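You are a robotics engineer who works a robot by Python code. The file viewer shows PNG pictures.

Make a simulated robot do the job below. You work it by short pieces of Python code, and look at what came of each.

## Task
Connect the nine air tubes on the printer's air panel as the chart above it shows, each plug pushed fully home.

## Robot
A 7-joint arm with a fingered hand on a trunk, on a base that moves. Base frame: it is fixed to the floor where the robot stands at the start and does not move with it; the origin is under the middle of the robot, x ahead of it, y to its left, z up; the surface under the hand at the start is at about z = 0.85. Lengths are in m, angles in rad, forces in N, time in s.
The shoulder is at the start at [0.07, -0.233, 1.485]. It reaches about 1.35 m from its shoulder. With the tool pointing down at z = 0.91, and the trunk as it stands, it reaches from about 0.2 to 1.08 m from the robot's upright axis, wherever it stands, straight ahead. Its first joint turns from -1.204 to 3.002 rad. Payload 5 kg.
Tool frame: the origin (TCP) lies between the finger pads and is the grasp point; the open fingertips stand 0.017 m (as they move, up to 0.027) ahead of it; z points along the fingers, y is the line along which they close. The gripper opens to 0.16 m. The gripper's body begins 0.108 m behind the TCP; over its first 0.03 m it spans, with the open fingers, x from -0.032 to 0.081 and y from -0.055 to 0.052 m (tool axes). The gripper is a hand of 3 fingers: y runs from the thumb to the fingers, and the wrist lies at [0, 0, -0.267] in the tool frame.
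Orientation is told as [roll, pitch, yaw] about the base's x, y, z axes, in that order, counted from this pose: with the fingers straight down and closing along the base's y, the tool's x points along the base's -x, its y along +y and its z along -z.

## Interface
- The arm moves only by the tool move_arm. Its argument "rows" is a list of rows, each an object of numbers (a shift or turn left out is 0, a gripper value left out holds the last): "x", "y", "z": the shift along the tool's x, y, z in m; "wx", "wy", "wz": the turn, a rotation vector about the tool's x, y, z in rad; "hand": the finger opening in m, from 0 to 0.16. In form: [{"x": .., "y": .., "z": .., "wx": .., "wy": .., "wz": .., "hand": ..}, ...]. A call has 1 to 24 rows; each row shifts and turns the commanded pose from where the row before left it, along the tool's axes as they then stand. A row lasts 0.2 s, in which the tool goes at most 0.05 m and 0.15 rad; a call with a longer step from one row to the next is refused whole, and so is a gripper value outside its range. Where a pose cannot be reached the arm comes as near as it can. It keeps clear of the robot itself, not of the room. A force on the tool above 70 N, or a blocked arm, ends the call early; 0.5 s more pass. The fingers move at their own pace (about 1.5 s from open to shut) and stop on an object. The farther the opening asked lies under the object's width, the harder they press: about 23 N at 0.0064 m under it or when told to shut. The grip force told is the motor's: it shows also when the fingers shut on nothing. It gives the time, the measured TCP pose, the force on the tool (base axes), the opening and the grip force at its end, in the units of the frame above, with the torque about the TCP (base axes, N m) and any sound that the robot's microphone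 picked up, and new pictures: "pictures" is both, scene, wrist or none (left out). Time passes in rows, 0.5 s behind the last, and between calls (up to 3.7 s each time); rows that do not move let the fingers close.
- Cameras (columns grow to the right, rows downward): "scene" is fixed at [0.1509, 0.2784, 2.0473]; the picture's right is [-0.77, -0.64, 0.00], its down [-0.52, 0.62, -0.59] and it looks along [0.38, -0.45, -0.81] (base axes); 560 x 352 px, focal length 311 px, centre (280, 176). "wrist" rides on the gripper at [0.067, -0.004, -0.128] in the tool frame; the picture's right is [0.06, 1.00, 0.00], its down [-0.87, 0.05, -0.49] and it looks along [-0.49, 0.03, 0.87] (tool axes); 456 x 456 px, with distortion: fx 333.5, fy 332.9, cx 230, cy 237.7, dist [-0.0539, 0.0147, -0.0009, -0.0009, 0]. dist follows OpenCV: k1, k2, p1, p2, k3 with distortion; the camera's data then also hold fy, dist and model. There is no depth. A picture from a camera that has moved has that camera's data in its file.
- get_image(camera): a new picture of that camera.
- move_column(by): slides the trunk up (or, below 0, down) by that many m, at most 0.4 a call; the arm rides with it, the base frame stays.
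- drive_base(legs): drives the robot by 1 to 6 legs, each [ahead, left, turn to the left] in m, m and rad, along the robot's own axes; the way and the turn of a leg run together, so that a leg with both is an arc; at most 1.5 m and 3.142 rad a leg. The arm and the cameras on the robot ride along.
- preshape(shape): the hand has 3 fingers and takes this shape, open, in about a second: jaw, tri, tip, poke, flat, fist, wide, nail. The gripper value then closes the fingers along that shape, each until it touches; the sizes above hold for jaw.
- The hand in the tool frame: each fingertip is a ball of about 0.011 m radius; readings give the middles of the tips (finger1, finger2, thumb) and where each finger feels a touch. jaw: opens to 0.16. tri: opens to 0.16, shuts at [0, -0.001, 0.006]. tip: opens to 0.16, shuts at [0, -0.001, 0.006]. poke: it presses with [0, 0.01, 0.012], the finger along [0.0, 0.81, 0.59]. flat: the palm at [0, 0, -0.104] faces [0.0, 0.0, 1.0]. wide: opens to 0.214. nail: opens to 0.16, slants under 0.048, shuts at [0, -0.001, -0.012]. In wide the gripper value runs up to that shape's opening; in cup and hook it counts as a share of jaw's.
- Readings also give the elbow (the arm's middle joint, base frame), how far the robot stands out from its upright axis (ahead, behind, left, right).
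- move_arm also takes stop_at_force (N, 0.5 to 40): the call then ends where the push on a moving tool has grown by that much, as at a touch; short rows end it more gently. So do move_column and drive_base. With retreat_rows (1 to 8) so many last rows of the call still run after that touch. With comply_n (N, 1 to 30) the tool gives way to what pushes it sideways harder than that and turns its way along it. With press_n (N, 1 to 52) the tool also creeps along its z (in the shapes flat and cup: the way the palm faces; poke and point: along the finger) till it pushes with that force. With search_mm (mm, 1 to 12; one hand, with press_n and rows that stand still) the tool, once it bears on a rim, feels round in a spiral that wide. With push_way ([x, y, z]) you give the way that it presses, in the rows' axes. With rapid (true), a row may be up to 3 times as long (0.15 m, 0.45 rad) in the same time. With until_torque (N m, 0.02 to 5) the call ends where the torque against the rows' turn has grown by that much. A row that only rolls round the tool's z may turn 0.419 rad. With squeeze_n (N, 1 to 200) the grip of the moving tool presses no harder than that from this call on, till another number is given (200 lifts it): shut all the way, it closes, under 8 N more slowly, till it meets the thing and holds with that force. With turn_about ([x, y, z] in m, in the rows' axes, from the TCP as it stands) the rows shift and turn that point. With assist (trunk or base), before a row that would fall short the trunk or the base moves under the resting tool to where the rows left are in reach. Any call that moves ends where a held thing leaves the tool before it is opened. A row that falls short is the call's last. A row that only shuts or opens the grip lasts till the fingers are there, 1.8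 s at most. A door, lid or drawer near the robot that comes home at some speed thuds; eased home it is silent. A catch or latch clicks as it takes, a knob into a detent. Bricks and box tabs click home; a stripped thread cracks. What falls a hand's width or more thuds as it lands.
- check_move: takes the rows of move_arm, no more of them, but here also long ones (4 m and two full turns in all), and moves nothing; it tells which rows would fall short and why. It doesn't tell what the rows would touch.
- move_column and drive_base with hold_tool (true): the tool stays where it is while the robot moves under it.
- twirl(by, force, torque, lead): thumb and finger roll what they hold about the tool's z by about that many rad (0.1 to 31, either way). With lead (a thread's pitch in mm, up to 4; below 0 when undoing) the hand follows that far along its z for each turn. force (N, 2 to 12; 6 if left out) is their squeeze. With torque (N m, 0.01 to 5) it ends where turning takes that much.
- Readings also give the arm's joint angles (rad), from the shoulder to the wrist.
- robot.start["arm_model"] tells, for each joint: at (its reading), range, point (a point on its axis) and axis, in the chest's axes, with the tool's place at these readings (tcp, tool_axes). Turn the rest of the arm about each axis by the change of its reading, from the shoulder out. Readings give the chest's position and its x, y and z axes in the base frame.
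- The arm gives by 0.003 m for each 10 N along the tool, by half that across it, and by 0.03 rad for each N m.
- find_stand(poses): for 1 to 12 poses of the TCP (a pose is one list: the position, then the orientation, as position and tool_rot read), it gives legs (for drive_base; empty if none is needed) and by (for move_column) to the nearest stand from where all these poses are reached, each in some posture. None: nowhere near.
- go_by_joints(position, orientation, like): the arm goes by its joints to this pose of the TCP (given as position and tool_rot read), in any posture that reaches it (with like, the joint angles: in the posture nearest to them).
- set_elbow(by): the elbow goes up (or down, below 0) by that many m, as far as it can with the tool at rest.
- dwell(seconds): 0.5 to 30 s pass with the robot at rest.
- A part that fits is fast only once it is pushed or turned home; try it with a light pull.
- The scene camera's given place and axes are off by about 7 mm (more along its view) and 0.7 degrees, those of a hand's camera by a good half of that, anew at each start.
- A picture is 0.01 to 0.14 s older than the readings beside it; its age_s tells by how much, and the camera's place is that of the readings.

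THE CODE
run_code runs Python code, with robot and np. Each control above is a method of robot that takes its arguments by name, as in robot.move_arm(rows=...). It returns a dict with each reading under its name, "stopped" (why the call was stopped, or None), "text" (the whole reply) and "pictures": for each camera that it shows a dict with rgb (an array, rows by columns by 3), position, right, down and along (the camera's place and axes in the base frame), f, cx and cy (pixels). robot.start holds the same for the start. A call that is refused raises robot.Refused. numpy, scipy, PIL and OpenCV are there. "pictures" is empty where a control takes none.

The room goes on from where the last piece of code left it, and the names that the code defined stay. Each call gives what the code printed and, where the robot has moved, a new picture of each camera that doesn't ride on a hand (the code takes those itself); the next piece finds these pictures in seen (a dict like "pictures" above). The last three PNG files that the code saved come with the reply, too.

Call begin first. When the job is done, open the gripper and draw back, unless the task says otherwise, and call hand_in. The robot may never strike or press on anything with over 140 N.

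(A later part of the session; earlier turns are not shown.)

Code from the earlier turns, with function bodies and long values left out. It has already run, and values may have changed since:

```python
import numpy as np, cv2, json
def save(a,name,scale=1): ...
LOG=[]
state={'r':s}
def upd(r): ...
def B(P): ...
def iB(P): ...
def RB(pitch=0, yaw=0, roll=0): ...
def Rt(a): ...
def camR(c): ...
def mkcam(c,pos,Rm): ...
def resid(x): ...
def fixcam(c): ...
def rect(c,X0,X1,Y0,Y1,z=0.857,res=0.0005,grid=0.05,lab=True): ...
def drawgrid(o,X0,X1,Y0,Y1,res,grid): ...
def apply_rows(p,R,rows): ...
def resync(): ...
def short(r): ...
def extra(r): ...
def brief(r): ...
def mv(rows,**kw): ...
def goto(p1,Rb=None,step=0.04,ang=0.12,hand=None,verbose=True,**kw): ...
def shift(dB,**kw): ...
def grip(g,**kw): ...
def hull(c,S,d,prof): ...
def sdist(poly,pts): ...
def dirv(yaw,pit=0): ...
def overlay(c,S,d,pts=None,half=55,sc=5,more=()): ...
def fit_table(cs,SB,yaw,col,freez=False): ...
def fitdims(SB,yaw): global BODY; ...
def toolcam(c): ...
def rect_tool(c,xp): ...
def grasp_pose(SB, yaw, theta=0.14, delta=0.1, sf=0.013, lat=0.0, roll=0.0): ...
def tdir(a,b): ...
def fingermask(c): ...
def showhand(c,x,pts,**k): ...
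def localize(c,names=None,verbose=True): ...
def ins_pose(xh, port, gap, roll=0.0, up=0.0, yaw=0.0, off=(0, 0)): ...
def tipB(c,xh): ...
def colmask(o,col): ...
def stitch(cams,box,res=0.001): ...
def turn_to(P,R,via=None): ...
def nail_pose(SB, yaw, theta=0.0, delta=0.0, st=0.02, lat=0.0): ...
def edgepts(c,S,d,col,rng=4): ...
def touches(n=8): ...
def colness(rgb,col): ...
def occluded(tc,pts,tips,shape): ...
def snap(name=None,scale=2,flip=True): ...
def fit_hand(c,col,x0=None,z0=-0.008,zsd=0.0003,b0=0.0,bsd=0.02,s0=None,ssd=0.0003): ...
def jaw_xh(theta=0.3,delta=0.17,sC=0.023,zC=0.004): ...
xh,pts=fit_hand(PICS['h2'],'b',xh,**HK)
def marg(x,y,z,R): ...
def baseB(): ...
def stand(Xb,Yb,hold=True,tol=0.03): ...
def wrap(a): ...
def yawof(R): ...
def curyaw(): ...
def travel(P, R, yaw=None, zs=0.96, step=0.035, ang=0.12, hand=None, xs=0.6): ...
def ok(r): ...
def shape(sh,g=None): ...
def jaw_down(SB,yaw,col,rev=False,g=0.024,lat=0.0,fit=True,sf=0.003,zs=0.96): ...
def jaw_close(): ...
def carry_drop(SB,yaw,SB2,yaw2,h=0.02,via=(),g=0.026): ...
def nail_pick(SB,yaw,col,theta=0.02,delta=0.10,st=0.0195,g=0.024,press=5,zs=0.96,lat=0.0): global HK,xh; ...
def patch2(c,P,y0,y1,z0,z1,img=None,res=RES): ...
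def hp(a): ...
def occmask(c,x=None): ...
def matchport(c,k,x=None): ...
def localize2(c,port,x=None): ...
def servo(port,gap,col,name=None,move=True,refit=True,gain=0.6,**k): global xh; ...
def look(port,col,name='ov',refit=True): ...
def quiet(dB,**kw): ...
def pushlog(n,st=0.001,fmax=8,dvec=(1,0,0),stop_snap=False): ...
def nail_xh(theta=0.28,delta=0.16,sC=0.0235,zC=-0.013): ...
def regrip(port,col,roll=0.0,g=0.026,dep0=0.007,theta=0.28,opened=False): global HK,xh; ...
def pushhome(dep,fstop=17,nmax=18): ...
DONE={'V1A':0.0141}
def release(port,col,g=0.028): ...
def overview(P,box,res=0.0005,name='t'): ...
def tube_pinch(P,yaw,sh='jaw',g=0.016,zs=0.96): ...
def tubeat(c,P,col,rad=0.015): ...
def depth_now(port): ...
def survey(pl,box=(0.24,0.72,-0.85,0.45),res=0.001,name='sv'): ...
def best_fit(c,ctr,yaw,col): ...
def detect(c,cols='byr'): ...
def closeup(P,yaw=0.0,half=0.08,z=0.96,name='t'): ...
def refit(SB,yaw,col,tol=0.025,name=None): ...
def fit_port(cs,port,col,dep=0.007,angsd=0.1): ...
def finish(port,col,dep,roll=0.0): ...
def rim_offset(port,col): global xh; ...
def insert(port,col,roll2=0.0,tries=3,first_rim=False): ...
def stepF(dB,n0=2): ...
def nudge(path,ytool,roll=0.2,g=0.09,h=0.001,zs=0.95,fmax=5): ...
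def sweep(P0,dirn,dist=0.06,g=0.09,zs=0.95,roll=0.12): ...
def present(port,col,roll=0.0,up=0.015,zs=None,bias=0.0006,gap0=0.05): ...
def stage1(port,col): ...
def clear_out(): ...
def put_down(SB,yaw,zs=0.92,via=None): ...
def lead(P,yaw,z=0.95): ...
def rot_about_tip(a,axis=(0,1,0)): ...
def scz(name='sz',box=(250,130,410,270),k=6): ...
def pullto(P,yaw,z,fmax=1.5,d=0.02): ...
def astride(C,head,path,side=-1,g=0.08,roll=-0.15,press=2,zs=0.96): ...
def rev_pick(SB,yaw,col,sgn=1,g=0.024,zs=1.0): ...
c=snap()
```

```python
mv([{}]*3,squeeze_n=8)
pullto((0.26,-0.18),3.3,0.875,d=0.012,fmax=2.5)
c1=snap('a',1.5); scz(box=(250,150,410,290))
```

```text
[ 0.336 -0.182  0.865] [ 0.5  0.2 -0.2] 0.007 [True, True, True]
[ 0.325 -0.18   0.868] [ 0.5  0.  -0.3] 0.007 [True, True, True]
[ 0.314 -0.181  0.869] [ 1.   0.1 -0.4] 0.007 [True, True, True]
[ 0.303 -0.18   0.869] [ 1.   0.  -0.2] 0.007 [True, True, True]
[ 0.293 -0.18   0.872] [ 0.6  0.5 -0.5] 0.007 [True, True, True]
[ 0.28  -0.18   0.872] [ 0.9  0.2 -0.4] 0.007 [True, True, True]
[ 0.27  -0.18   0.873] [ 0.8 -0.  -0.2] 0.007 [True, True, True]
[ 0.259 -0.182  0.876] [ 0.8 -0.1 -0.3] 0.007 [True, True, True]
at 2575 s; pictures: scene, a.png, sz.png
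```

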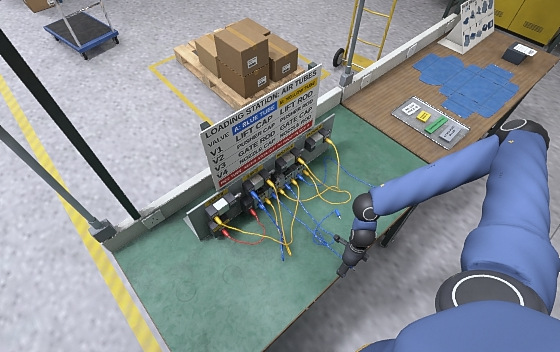

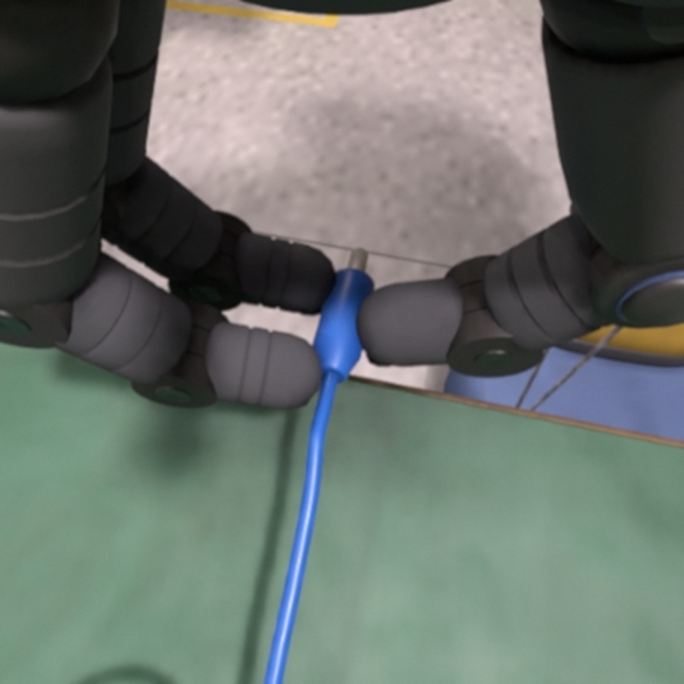

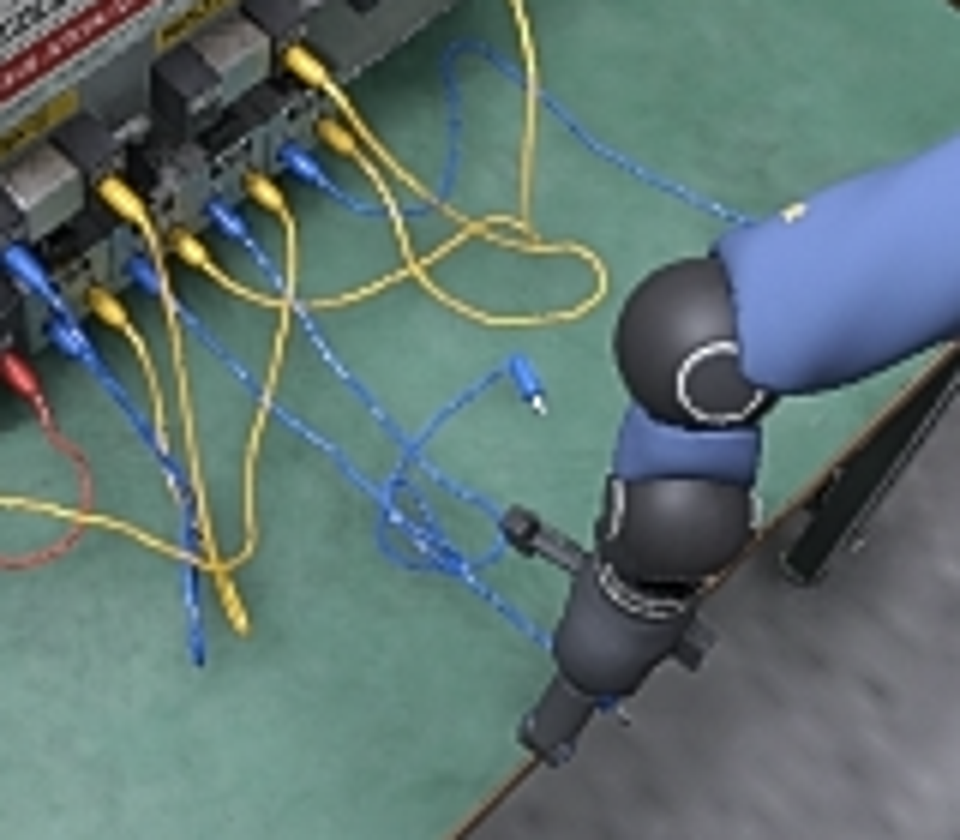

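```python
pullto((0.13,-0.185),3.3,0.89,d=0.01,fmax=2.8)
scz(box=(250,150,410,290)); print(state['r']['joint angles'])
```

```text
[ 0.25  -0.18   0.878] [ 0.8  0.3 -0.2] 0.007 [True, True, True]
[ 0.239 -0.181  0.877] [0.4 0.2 0. ] 0.007 [True, True, True]
[ 0.233 -0.182  0.879] [ 0.3 -0.2 -0.3] 0.007 [True, True, True]
[ 0.223 -0.183  0.88 ] [ 0.7 -0.2 -0.1] 0.007 [True, True, True]
[ 0.214 -0.183  0.881] [ 0.3  0.1 -0.1] 0.007 [True, True, True]
[ 0.205 -0.183  0.882] [ 0.2 -0.1 -0.2] 0.007 [True, True, True]
[ 0.195 -0.182  0.881] [ 0.2 -0.1  0.1] 0.007 [True, True, True]
[ 0.186 -0.184  0.884] [ 0.1  0.1 -0.2] 0.007 [True, True, True]
[ 0.175 -0.184  0.885] [ 0.3  0.1 -0.3] 0.007 [True, True, True]
[ 0.169 -0.183  0.886] [ 0.6 -0.1  0. ] 0.007 [True, True, True]
[ 0.157 -0.186  0.887] [-0.1 -0.1 -0.4] 0.007 [True, True, True]
[ 0.148 -0.185  0.888] [ 0.3 -0.1 -0. ] 0.007 [True, True, True]
[ 0.14  -0.185  0.888] [0.4 0.1 0.1] 0.007 [True, True, True]
[ 0.129 -0.185  0.89 ] [ 0.1 -0.1 -0.3] 0.007 [True, True, True]
[0.805, 1.508, -1.838, 2.429, -0.768, -0.749, -2.683]
at 2601 s; pictures: scene, sz.png
```

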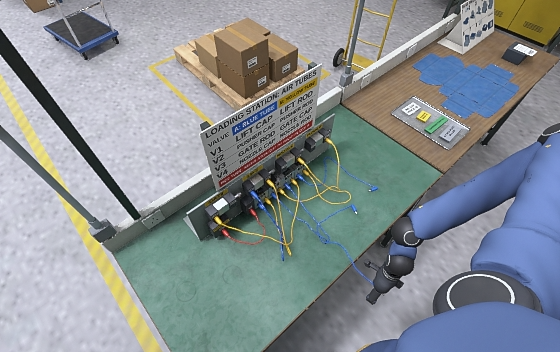

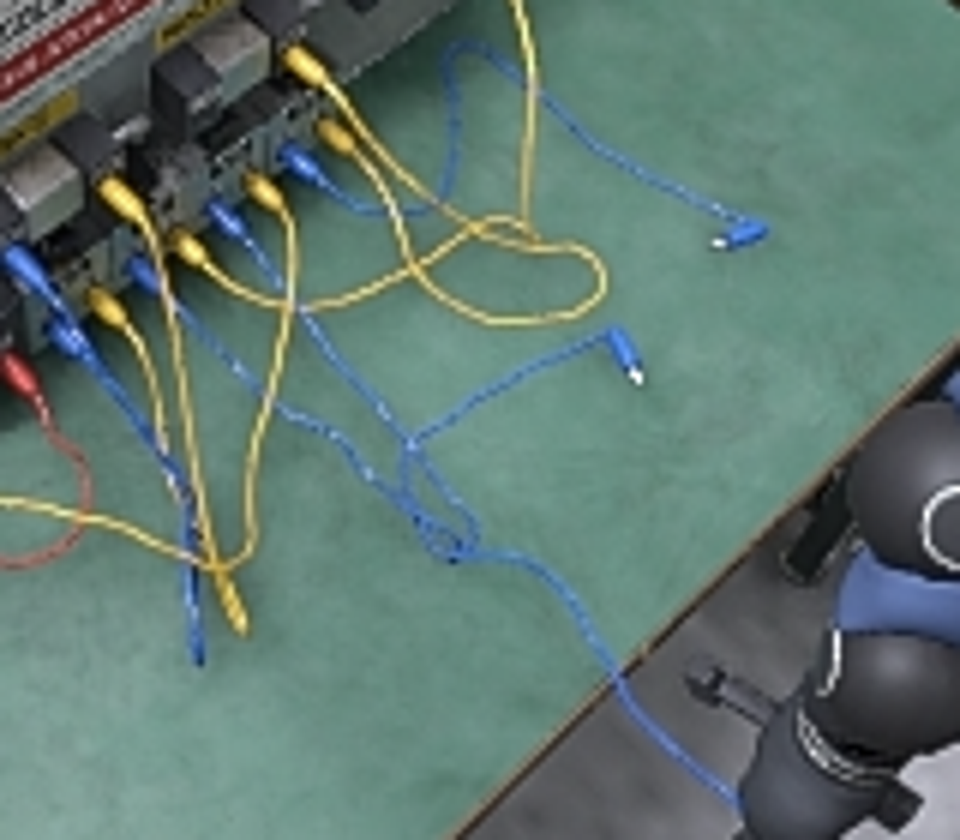

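```python
lead((0.135,-0.30),3.45,z=0.91)
stand(-0.12,0.12)
pullto((0.115,-0.40),3.6,0.92,d=0.012,fmax=1.6)
scz(box=(250,140,430,300),k=5); print(state['r']['joint angles'])
```

```text
lead [ 0.135 -0.3    0.908] [-0.4  0.2 -0.4] 0.007 8.0 True
base [-0.117  0.147] tool [ 0.135 -0.3    0.908] None ['cut short: leg 1'] [-1.1, 1.827, -0.042, 2.433, -0.541, -0.665, -2.8]
[ 0.131 -0.312  0.906] [ 0.2  0.3 -0.3] 0.007 [True, True, True]
[ 0.13  -0.321  0.91 ] [ 0.3  0.2 -0.4] 0.007 [True, True, True]
[ 0.127 -0.334  0.912] [ 0.2 -0.  -0.1] 0.007 [True, True, True]
B [ 0.1271 -0.3382  0.9145] F [ 0.9  0.9 -1.3] T [ 0.   -0.02  0.  ] gap 0.007 grip 7.4 stop None {'touch': [[0.014, 0.0054, -0.0097], [-0.0146, 0.0038, -0.0099], [-0.0006, -0.007, -0.0099]], 'out of reach, approached as far as the arm can': 'row 2 (row 2: joint 1, 7 at its end (1 is at the shoulder); short by 0.006 m and 0.0 rad)'}
[ 0.127 -0.338  0.914] [ 0.4  0.2 -0.2] 0.007 [True, True, True]
B [ 0.1272 -0.3451  0.9127] F [ 0.6  0.4 -0.4] T [-0.01 -0.01  0.  ] gap 0.007 grip 8.5 stop None {'touch': [[0.0136, 0.0063, -0.0101], [-0.0135, 0.0044, -0.0093], [-0.0012, -0.0067, -0.0099]], 'out of reach, approached as far as the arm can': 'row 2 (row 2: joint 1, 7 at its end (1 is at the shoulder); short by 0.007 m and 0.0 rad)'}
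[ 0.127 -0.345  0.913] [ 0.2  0.1 -0.5] 0.007 [True, True, True]
B [ 0.1267 -0.3542  0.9175] F [ 0.2  0.  -0.6] T [-0.01 -0.    0.02] gap 0.007 grip 7.8 stop None {'touch': [[0.0135, 0.0057, -0.0099], [-0.0136, 0.004, -0.0101], [-0.001, -0.0079, -0.0102]], 'out of reach, approached as far as the arm can': 'row 3 (row 3: joint 1, 7 at its end (1 is at the shoulder); short by 0.006 m and 0.0 rad)'}
[ 0.127 -0.354  0.918] [ 0.6  0.2 -0.5] 0.007 [True, True, True]
B [ 0.1254 -0.3615  0.9197] F [ 0.6  0.6 -0.1] T [-0.01  0.03  0.02] gap 0.007 grip 8.1 stop None {'touch': [[0.0142, 0.006, -0.0091], [-0.0139, 0.0042, -0.0097], [-0.0003, -0.0065, -0.0097]], 'out of reach, approached as far as the arm can': 'row 3 (row 3: joint 1, 7 at its end (1 is at the shoulder); short by 0.008 m and 0.017 rad)'}
[ 0.126 -0.363  0.919] [ 0.3  0.2 -0.2] 0.007 [True, True, True]
B [ 0.1227 -0.3679  0.9196] F [ 1.1  0.6 -0.2] T [-0.01  0.02  0.02] gap 0.007 grip 7.9 stop None {'touch': [[0.0143, 0.006, -0.0094], [-0.014, 0.004, -0.0102], [-0.0008, -0.0067, -0.011]], 'out of reach, approached as far as the arm can': 'row 2 (row 2: joint 1, 7 at its end (1 is at the shoulder); short by 0.007 m and 0.0 rad)'}
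[ 0.123 -0.368  0.92 ] [ 0.7  0.2 -0.2] 0.007 [True, True, True]
B [ 0.1231 -0.3711  0.9196] F [ 0.7 -0.  -0.4] T [ 0.   -0.03  0.  ] gap 0.007 grip 7.8 stop None {'touch': [[0.0136, 0.006, -0.0102], [-0.0141, 0.0036, -0.0102], [-0.0013, -0.0072, -0.0112]], 'out of reach, approached as far as the arm can': 'row 1 (row 1: joint 1, 7 at its end (1 is at the shoulder); short by 0.004 m and 0.0 rad)'}
[ 0.123 -0.371  0.92 ] [ 0.6  0.1 -0.3] 0.007 [True, True, True]
[-1.166, 2.314, -0.489, 2.375, 0.178, -0.52, -3.011]
at 2629 s; pictures: scene, sz.png
```

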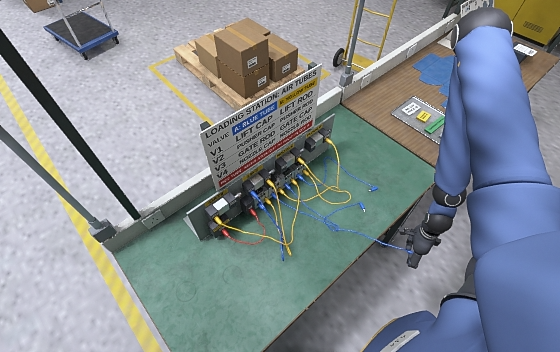

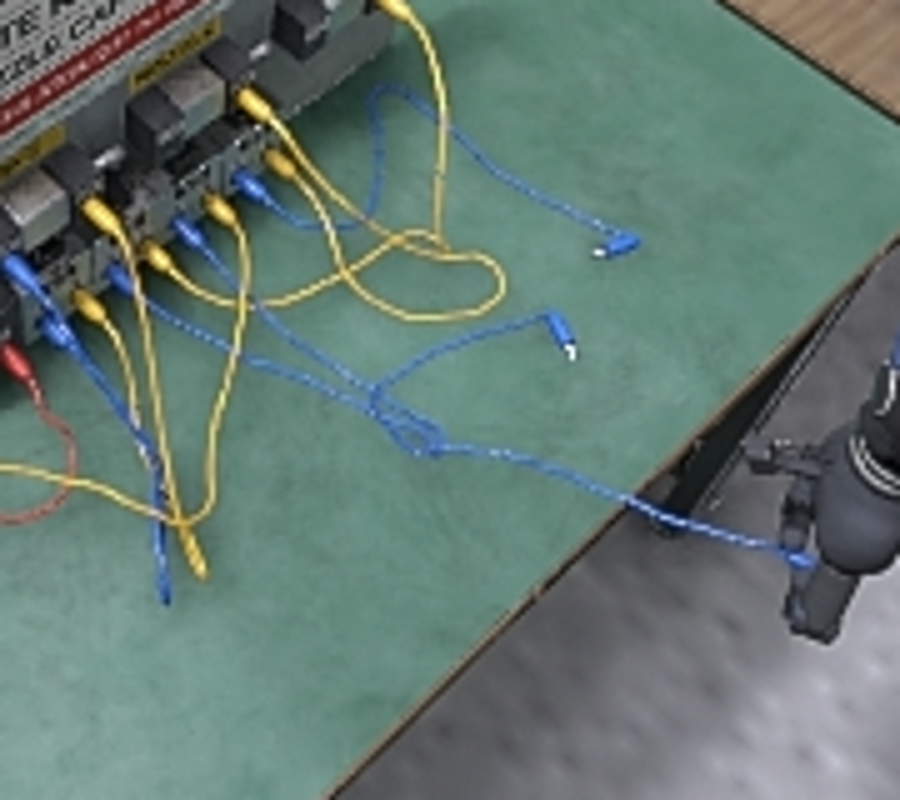

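```python
print(np.round(iB(state['r']['elbow']),3))
r=goto(B([0.20,-0.40,0.93]),RB(0,3.35),step=0.015,ang=0.08,verbose=True); print(r['joint angles'],np.round(iB(r['elbow']),3))
r=goto(B([0.30,-0.50,0.93]),RB(0,3.35),step=0.015,ang=0.08,verbose=True); print(r['joint angles'],np.round(iB(r['elbow']),3))
scz(box=(250,140,430,300),k=5)
```

```text
[ 0.317 -0.504  1.652]
B [ 0.2013 -0.3991  0.9301] F [ 0.4  0.4 -0.6] T [0.   0.   0.03] gap 0.007 grip 7.6 stop None {'touch': [[0.0137, 0.0063, -0.0102], [-0.0141, 0.0038, -0.0094], [-0.0015, -0.0064, -0.0107]]}
[-0.909, 2.175, -0.422, 2.302, -0.15, -0.38, -2.723] [ 0.233 -0.551  1.696]
B [ 0.299  -0.4997  0.9311] F [ 0.7  0.3 -1.1] T [-0.02 -0.01  0.  ] gap 0.0061 grip 7.9 stop None {'touch': [[0.0136, 0.006, -0.0109], [-0.0145, 0.0042, -0.0102], [-0.0009, -0.007, -0.0102]]}
[-0.871, 2.213, -0.41, 2.058, -0.169, -0.096, -2.723] [ 0.242 -0.535  1.717]
at 2633 s; pictures: scene, sz.png
```

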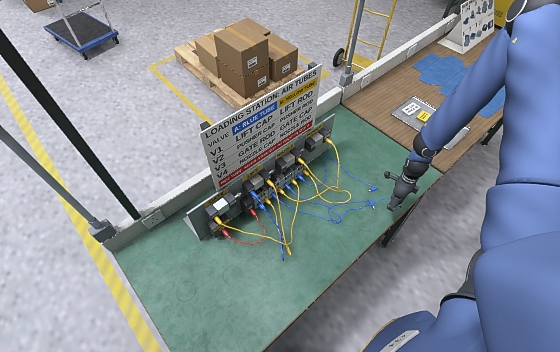

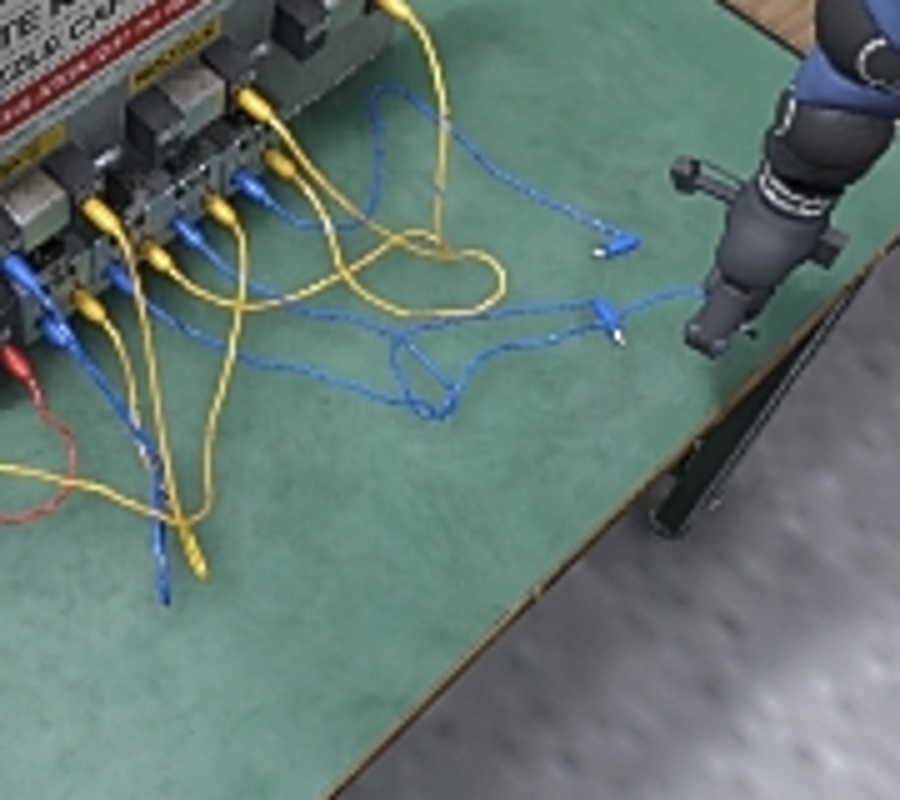

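```python
lead((0.335,-0.565),3.52,z=0.90); lead((0.335,-0.575),3.52,z=0.865)
r=goto(B([0.335,-0.575,0.8505]),step=0.003,stop_at_force=3,verbose=False); grip(0.028); shift([0,0,0.17],step=0.02,verbose=False)
shape('jaw',0.16)
ok(travel(B([0.36,-0.52,1.05]),RB(0,0.0),yaw=0,zs=1.05))
r=upd(robot.set_elbow(by=-0.22)); resync(); print(r['joint angles'],np.round(iB(r['elbow']),3),r['stopped'])
c=snap(); save(rect(c,0.25,0.60,-0.70,-0.30,z=0.8565,res=0.0005,grid=0.02),'t1.png'); print(detect(c,'b'))
```

```text
lead [ 0.337 -0.566  0.901] [-0.   0.9  0.8] 0.0057 8.6 True
lead [ 0.337 -0.574  0.865] [-0.3  0.7  0.3] 0.0057 8.5 True
[1.232, 1.649, -1.489, 2.021, -1.325, -0.093, 0.379] [-0.033 -0.648  1.522] None
[('b', array([ 0.4239, -0.5308]), 1.213, 0.3), ('b', array([ 0.3421, -0.436 ]), 2.339, 0.16), ('b', array([ 0.3443, -0.5501]), -1.833, 0.22)]
at 2661 s; pictures: scene, t1.png
```

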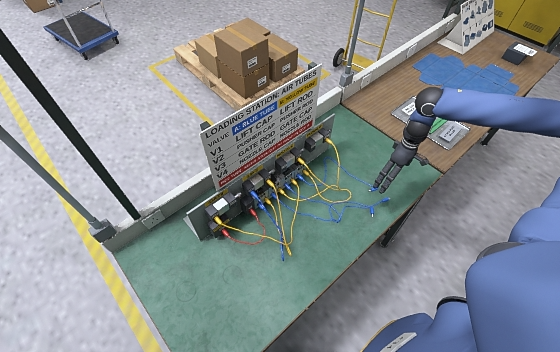

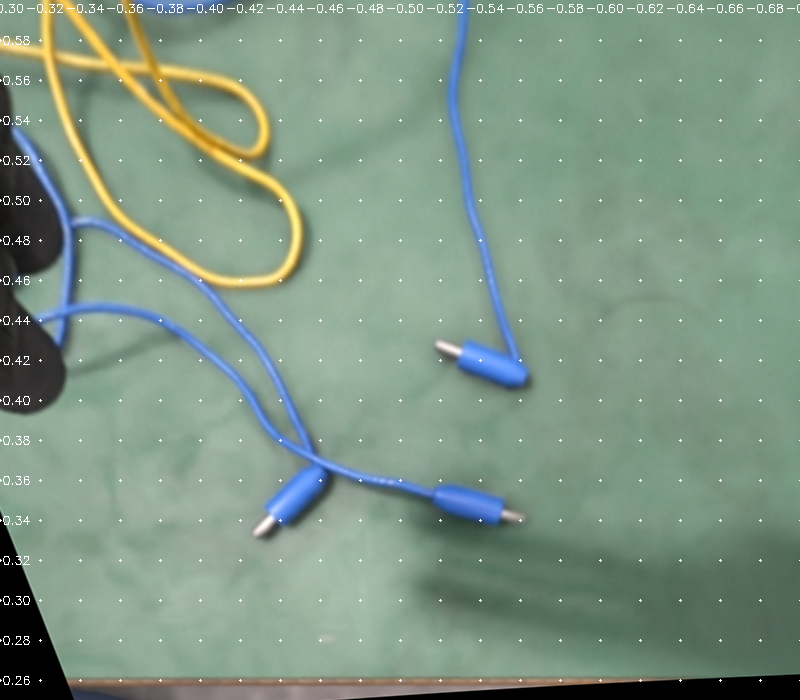

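```python
stand(-0.08,0.16)
cams=survey([(0.42,-0.45,1.06),(0.45,-0.27,1.06)],box=(0.26,0.74,-0.62,-0.08),res=0.0006)
```

```text
base [-0.076  0.162] tool [ 0.358 -0.52   1.052] None [] [1.206, 1.723, -1.496, 2.061, -1.29, -0.091, 0.344]
b [0.4225, -0.5308] 1.213 0.34
b [0.3408, -0.4355] 2.338 0.11
b [0.343, -0.5498] -1.798 0.27
y [0.5336, -0.3947] 0.944 0.48
y [0.511, -0.4227] 3.077 0.8
at 2667 s; pictures: scene, sv.png
```

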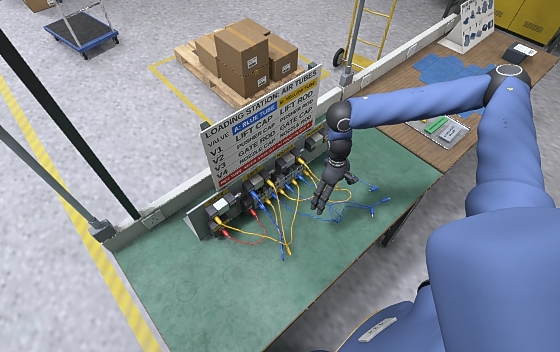

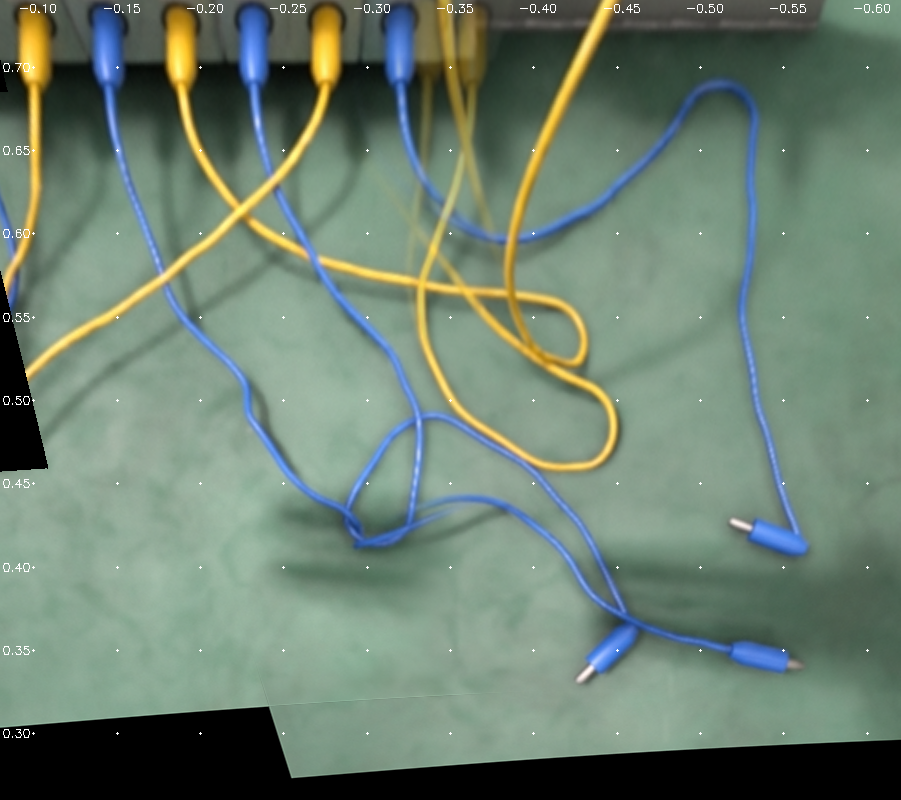

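```python
nail_pick((0.3435,-0.550),-1.815,'b',st=0.020,zs=0.98)
```

```text
plug [ 0.3445 -0.5501  0.8565 -1.799 ] err 0.45 n 91
plug [ 0.3444 -0.5503  0.8565 -1.811 ] err 0.68 n 104
down B [ 0.3508 -0.5298  0.8493] F [0.5 1.  6.2] T [ 0.04 -0.07  0.02] gap 0.0238 grip 0.1 stop None {'mean force': [-0.17, 0.19, 3.37], 'touch': [[0.02, 0.0167, -0.0018], [-0.0088, 0.0157, -0.0009], [0.0019, -0.0218, -0.0013]]}
shut B [ 0.352  -0.5297  0.8478] F [ 1.5 -0.1  3.2] T [ 0.   -0.03  0.  ] gap 0.0098 grip 5.2 stop None {'mean force': [0.67, -0.48, 4.52], 'touch': [[0.0143, 0.0113, -0.0069], [-0.0146, 0.0068, -0.0086], [-0.0008, -0.0086, -0.0117]]}
on bench [-0.0201 -0.0023 -0.0086 -0.1929  0.0229]
lift B [ 0.3499 -0.5311  0.8619] F [-0.8  0.8 -0.8] T [-0.03 -0.01  0.03] gap 0.0091 grip 4.9 stop None {'touch': [[0.0132, 0.0052, -0.0136], [-0.0142, 0.0055, -0.0105], [-0.0001, -0.0074, -0.0124]]}
lifted [-0.0202 -0.0023 -0.0086 -0.1781  0.0251]
at 2684 s; pictures: scene, ov.png
```

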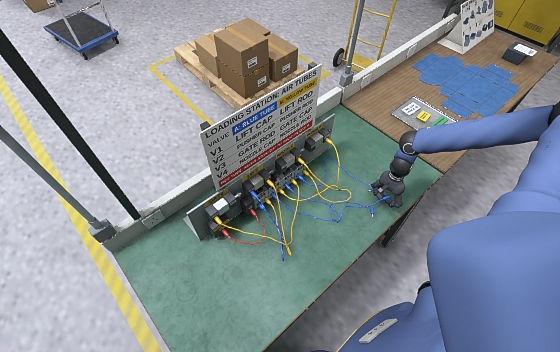

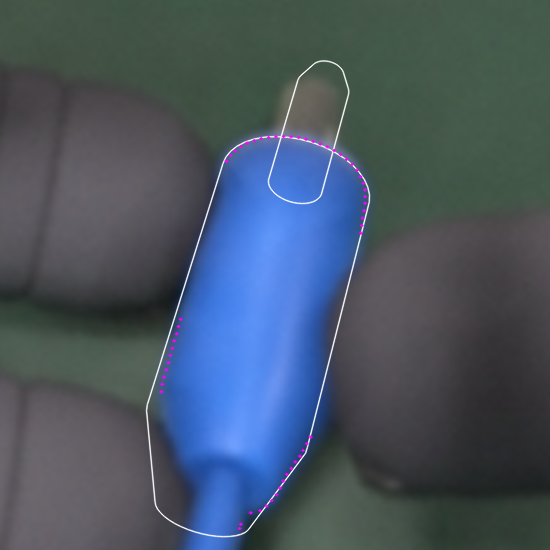

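```python
c=snap()
for b0 in (0.0,0.2,-0.2):
    x_,pts=fit_hand(c,'b',np.r_[xh[:4],b0],z0=-0.008,zsd=0.003,b0=b0,bsd=0.3); print(np.round(x_,4))
save(showhand(c,x_,pts),'ov.png')
```

```text
[-0.0228 -0.0022 -0.0045 -0.1342  0.1309]
[-0.0227 -0.0021 -0.0046 -0.1334  0.1349]
[-0.0229 -0.0022 -0.0045 -0.1356  0.1254]
at 2684 s; pictures: ov.png
```

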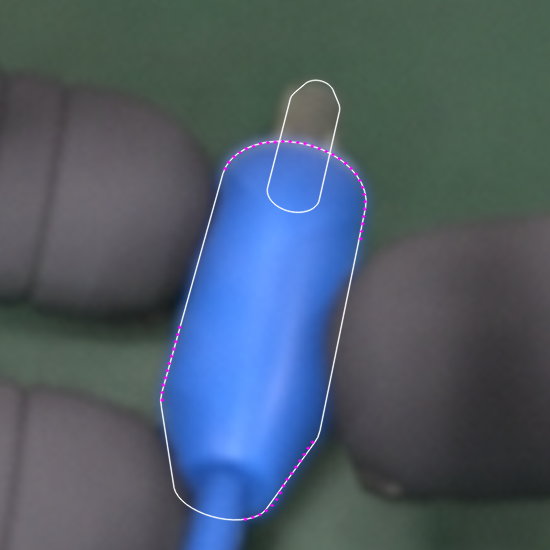

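```python
xh=x_.copy(); HK=dict(z0=-0.0077,zsd=0.001,b0=0.12,bsd=0.05,s0=-0.0226,ssd=0.0006)
lead((0.37,-0.52),-1.5,z=0.93)
lead((0.42,-0.48),-0.7,z=1.0)
lead((0.50,-0.43),0.0,z=1.04)
c=snap('a',1.5); xh,pts=fit_hand(c,'b',xh,**HK); print(np.round(xh,4)); save(showhand(c,xh,pts),'ov.png'); scz()
```

```text
lead [ 0.37  -0.519  0.93 ] [0.1 0.4 0. ] 0.0085 4.9 True
lead [ 0.42 -0.48  1.  ] [ 0.2  0.4 -0.9] 0.007 4.9 True
lead [ 0.5   -0.429  1.038] [-0.2 -1.   0.6] 0.0069 5.0 True
[-0.0223 -0.0023 -0.0043 -0.1321  0.14  ]
at 2693 s; pictures: scene, a.png, ov.png, sz.png
```

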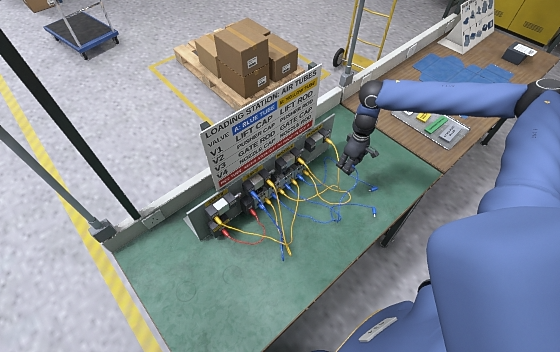

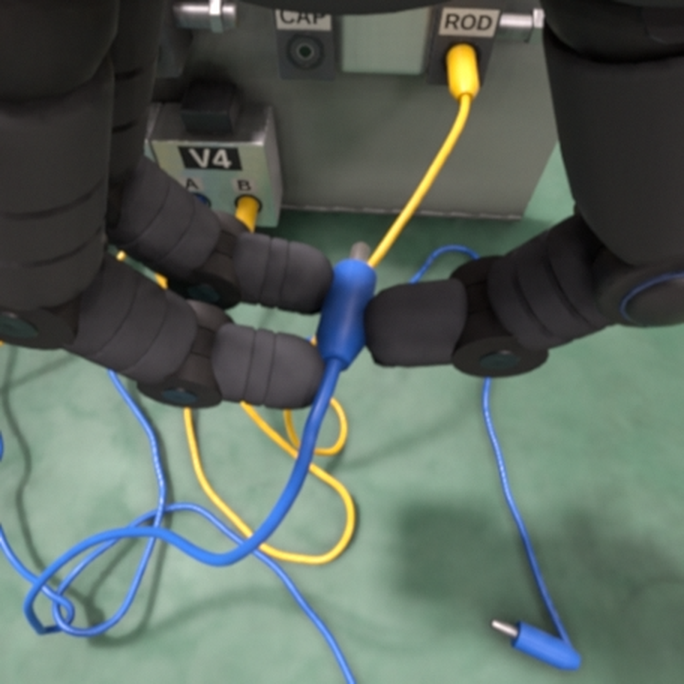

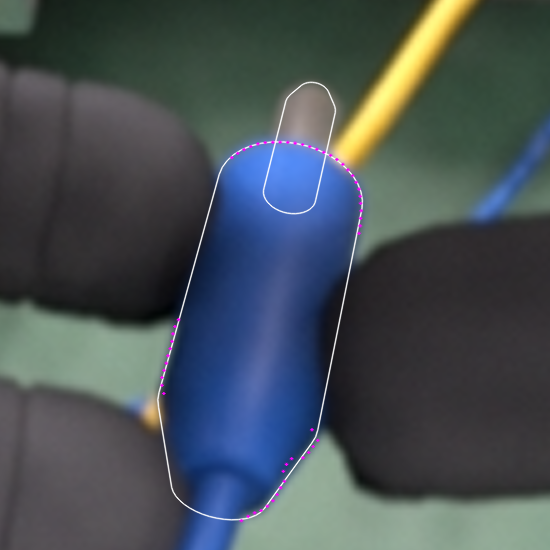

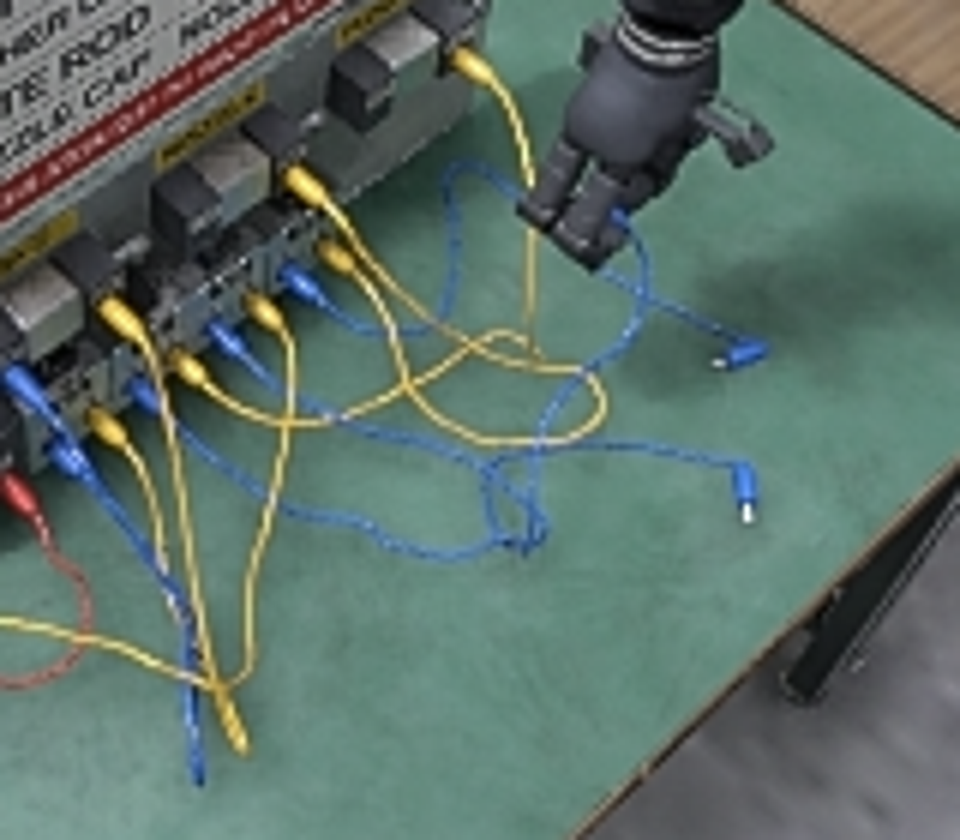

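```python
stand(-0.08,0.10)
k=present('PC','b',roll=0.0,zs=1.03,up=0.0)
```

```text
base [-0.083  0.1  ] tool [ 0.501 -0.429  1.04 ] None [] [1.281, 1.342, -1.539, 1.995, -1.365, -0.169, 0.654]
at standoff F [ 0.8  0.4 -1.1] [1.286, 1.243, -1.56, 1.883, -1.222, -0.239, 0.482]
n 1 0.96 xh [-0.0224 -0.0022 -0.0041 -0.1283  0.1494] tip-port mm [-50.9  -0.2   0.1] dir [ 1.     0.005 -0.01 ] gap 0.0069
n 1 0.95 xh [-0.0225 -0.0024 -0.0042 -0.1382  0.148 ] tip-port mm [-14.9  -2.3   0.6] dir [ 1.    -0.013 -0.002] gap 0.0068
n 1 0.94 xh [-0.0226 -0.0024 -0.0041 -0.1364  0.1487] tip-port mm [-6.4 -0.3  1. ] dir [ 1.    -0.003 -0.003] gap 0.0068
n 1 0.93 xh [-0.0226 -0.0024 -0.004  -0.1348  0.1495] tip-port mm [-3.8 -0.5  0.9] dir [1.    0.    0.001] gap 0.0068
at 2703 s; pictures: scene, i1.png
```

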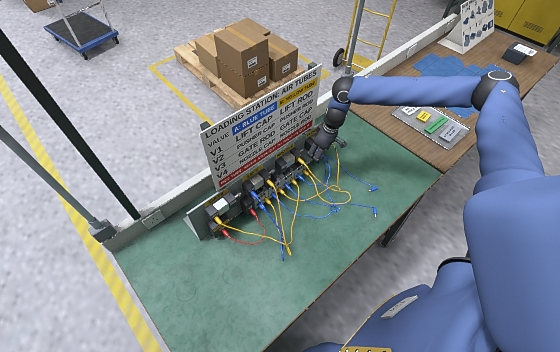

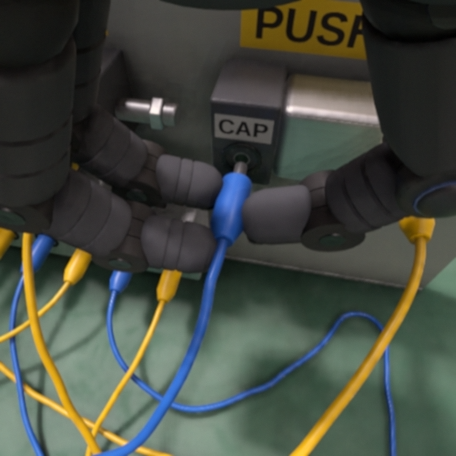

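```python
res=insert('PC','b',0.0); print(res, DONE.get('PC'))
```

```text
stage1 -2.1:0.3 0.3:0.1 0.0:-0.0 2.0:0.3 2.9:-0.4 4.8:0.7 5.0:0.5 6.6:1.0 7.2:1.5 | F [-1.5 -0.5 -0.3] T [ 0.01 -0.03 -0.01] 0.0067 None
in by [ 0.0057 -0.0202 -0.0152  0.0001 -0.    ] 0.95
sits 1 0.95 [ 6.000e-04 -1.760e-02  1.305e-01  1.000e-04 -1.000e-04]
regrip B [ 0.6533 -0.3966  1.0039] F [-0.4  0.4 -0.1] T [ 0.    0.   -0.01] gap 0.0 grip 23.4 stop None {'mean force': [-0.08, 0.07, -0.01]}
push 0.0 0.5 -0.3 0.4 -0.1 0.1 -0.1 0.0 -0.1 0.0 -0.2 1.2 2.3 7.0 9.6 11.8 13.9 18.1 | moved 13.3 mm [-18.1   0.8  -0.6] [-0.01 -0.2  -0.01] [None, [-0.0175, -0.0035, -0.0077], None]
NO SNAP
False None
at 2735 s; pictures: scene, ov.png, ov2.png, h2.png
```

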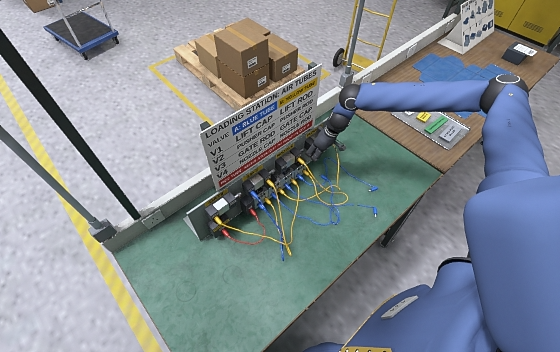

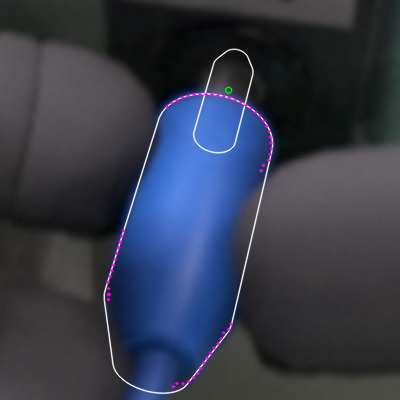

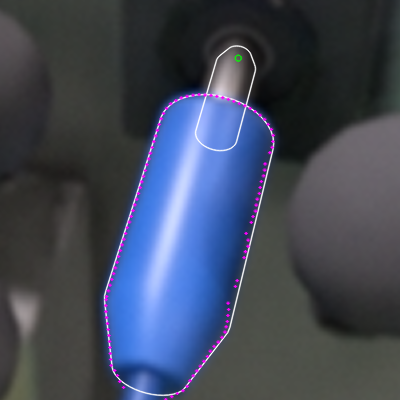

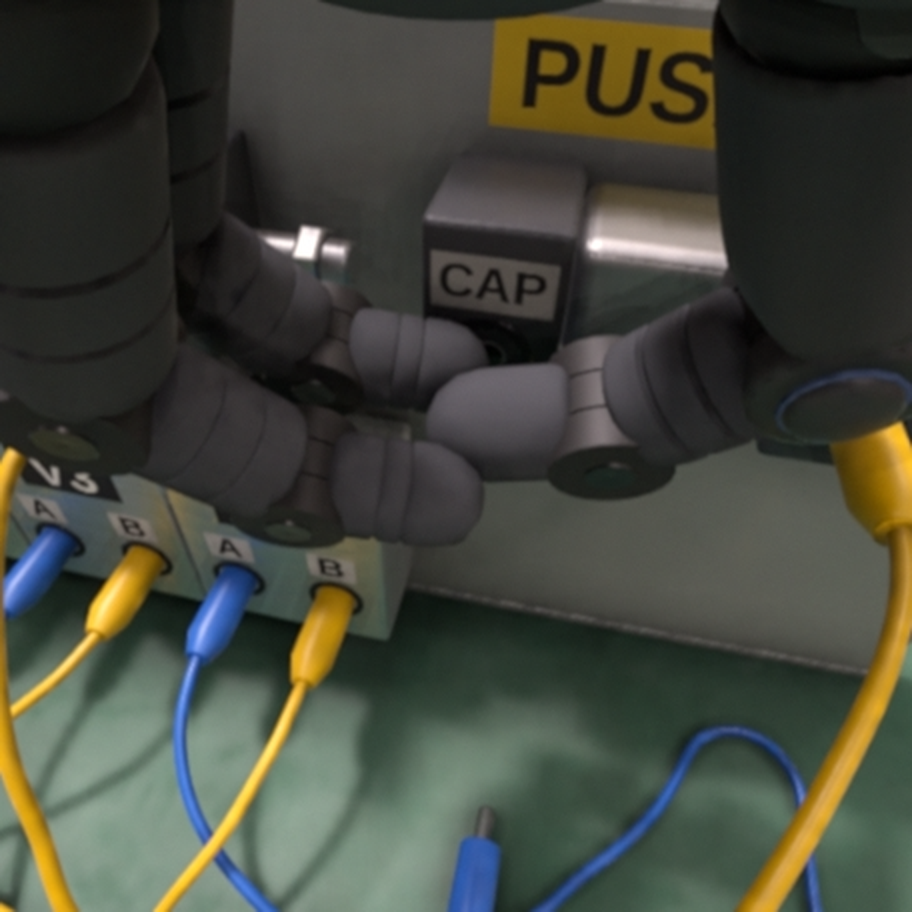

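```python
r=shift([-0.02,0,0],step=0.005,verbose=False); print(brief(r))
print([(r.get('clock'),{k:v for k,v in extra(r).items() if k not in('touch','mean force')}) for r in LOG[-40:] if any(k not in('touch','mean force') for k in extra(r))])
grip(0.03); clear_out()
cams=survey([(0.50,-0.42,1.09),(0.45,-0.27,1.09)],box=(0.26,0.74,-0.62,-0.08),res=0.0006)
```

```text
B [ 0.6437 -0.3974  1.0029] F [ 0.3 -0.3 -0.1] T [-0.03 -0.01 -0.01] gap 0.0 grip 23.1 stop None {}
[(2716.9, {'heard': 'thud'})]
b [0.6292, -0.4185] 0.085 0.34
b [0.4219, -0.5323] 1.218 0.43
b [0.4325, -0.3179] -0.77 0.83
b [0.3318, -0.447] 2.349 0.35
at 2746 s; pictures: scene, sv.png
```

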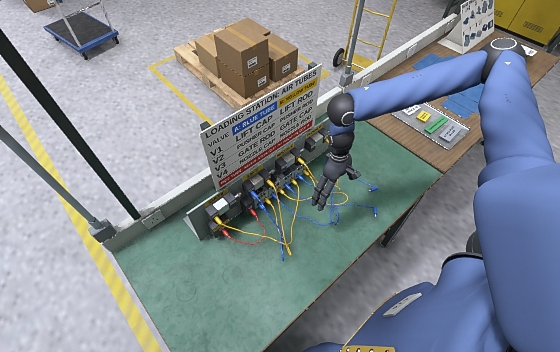

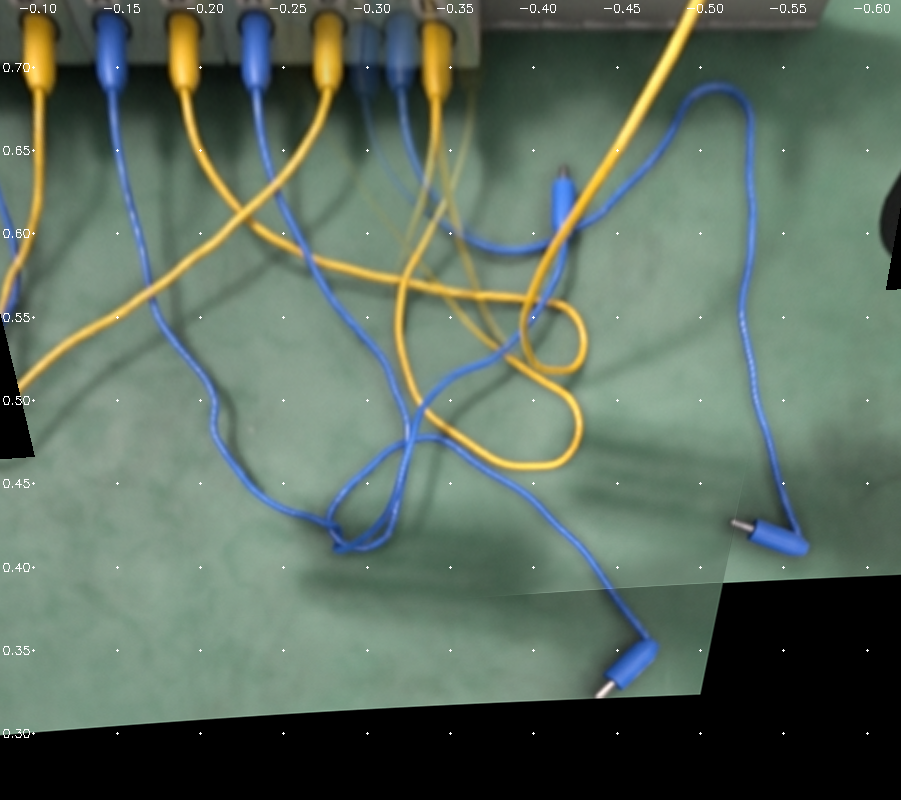

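```python
ok(goto(B([0.50,-0.32,1.05]),RB(0,0.0),verbose=False)); ca=snap()
ok(goto(B([0.50,-0.40,1.05]),RB(0,0.0),verbose=False)); cb=snap('a',2.0)
A=rect(ca,0.40,0.66,-0.48,-0.26,z=0.852,res=0.0004,grid=0.02); Bb=rect(cb,0.40,0.66,-0.48,-0.26,z=0.852,res=0.0004,grid=0.02)
save(np.hstack([A,Bb]),'t1.png'); print(iB(ca['position']),iB(cb['position']))
```

```text
[ 0.43336746 -0.32093906  1.18232615] [ 0.43010777 -0.40208374  1.18326899]
at 2749 s; pictures: scene, a.png, t1.png
```

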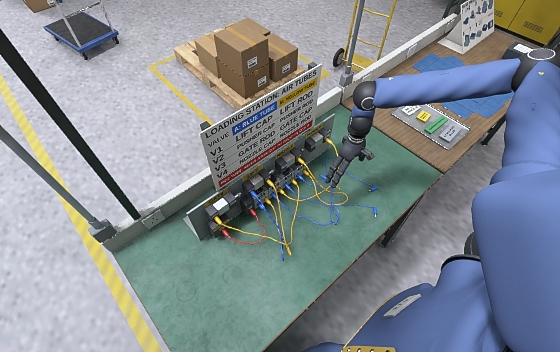

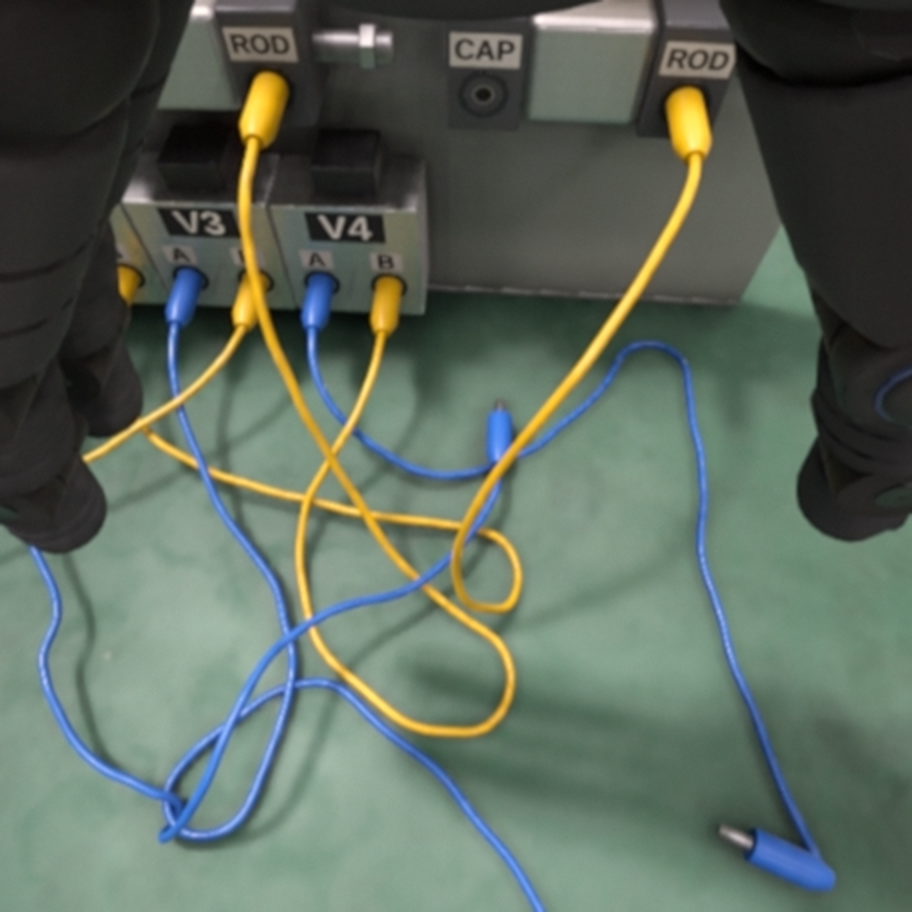

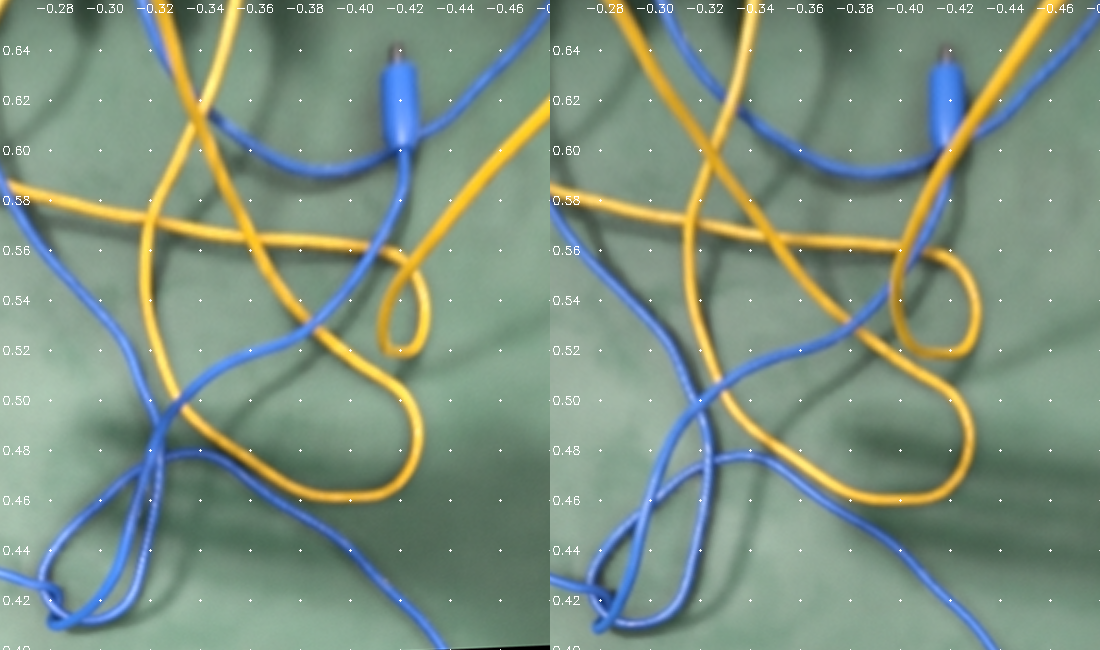

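```python
shape('nail',0.026); R=RB(0,-0.8)
ok(travel(B([0.496,-0.336,0.93]),R,yaw=-0.8,zs=1.03))
r=goto(B([0.496,-0.336,0.876]),R,step=0.006,stop_at_force=3,verbose=False); c1=snap('a',1.5)
```

```text
at 2758 s; pictures: scene, a.png
```

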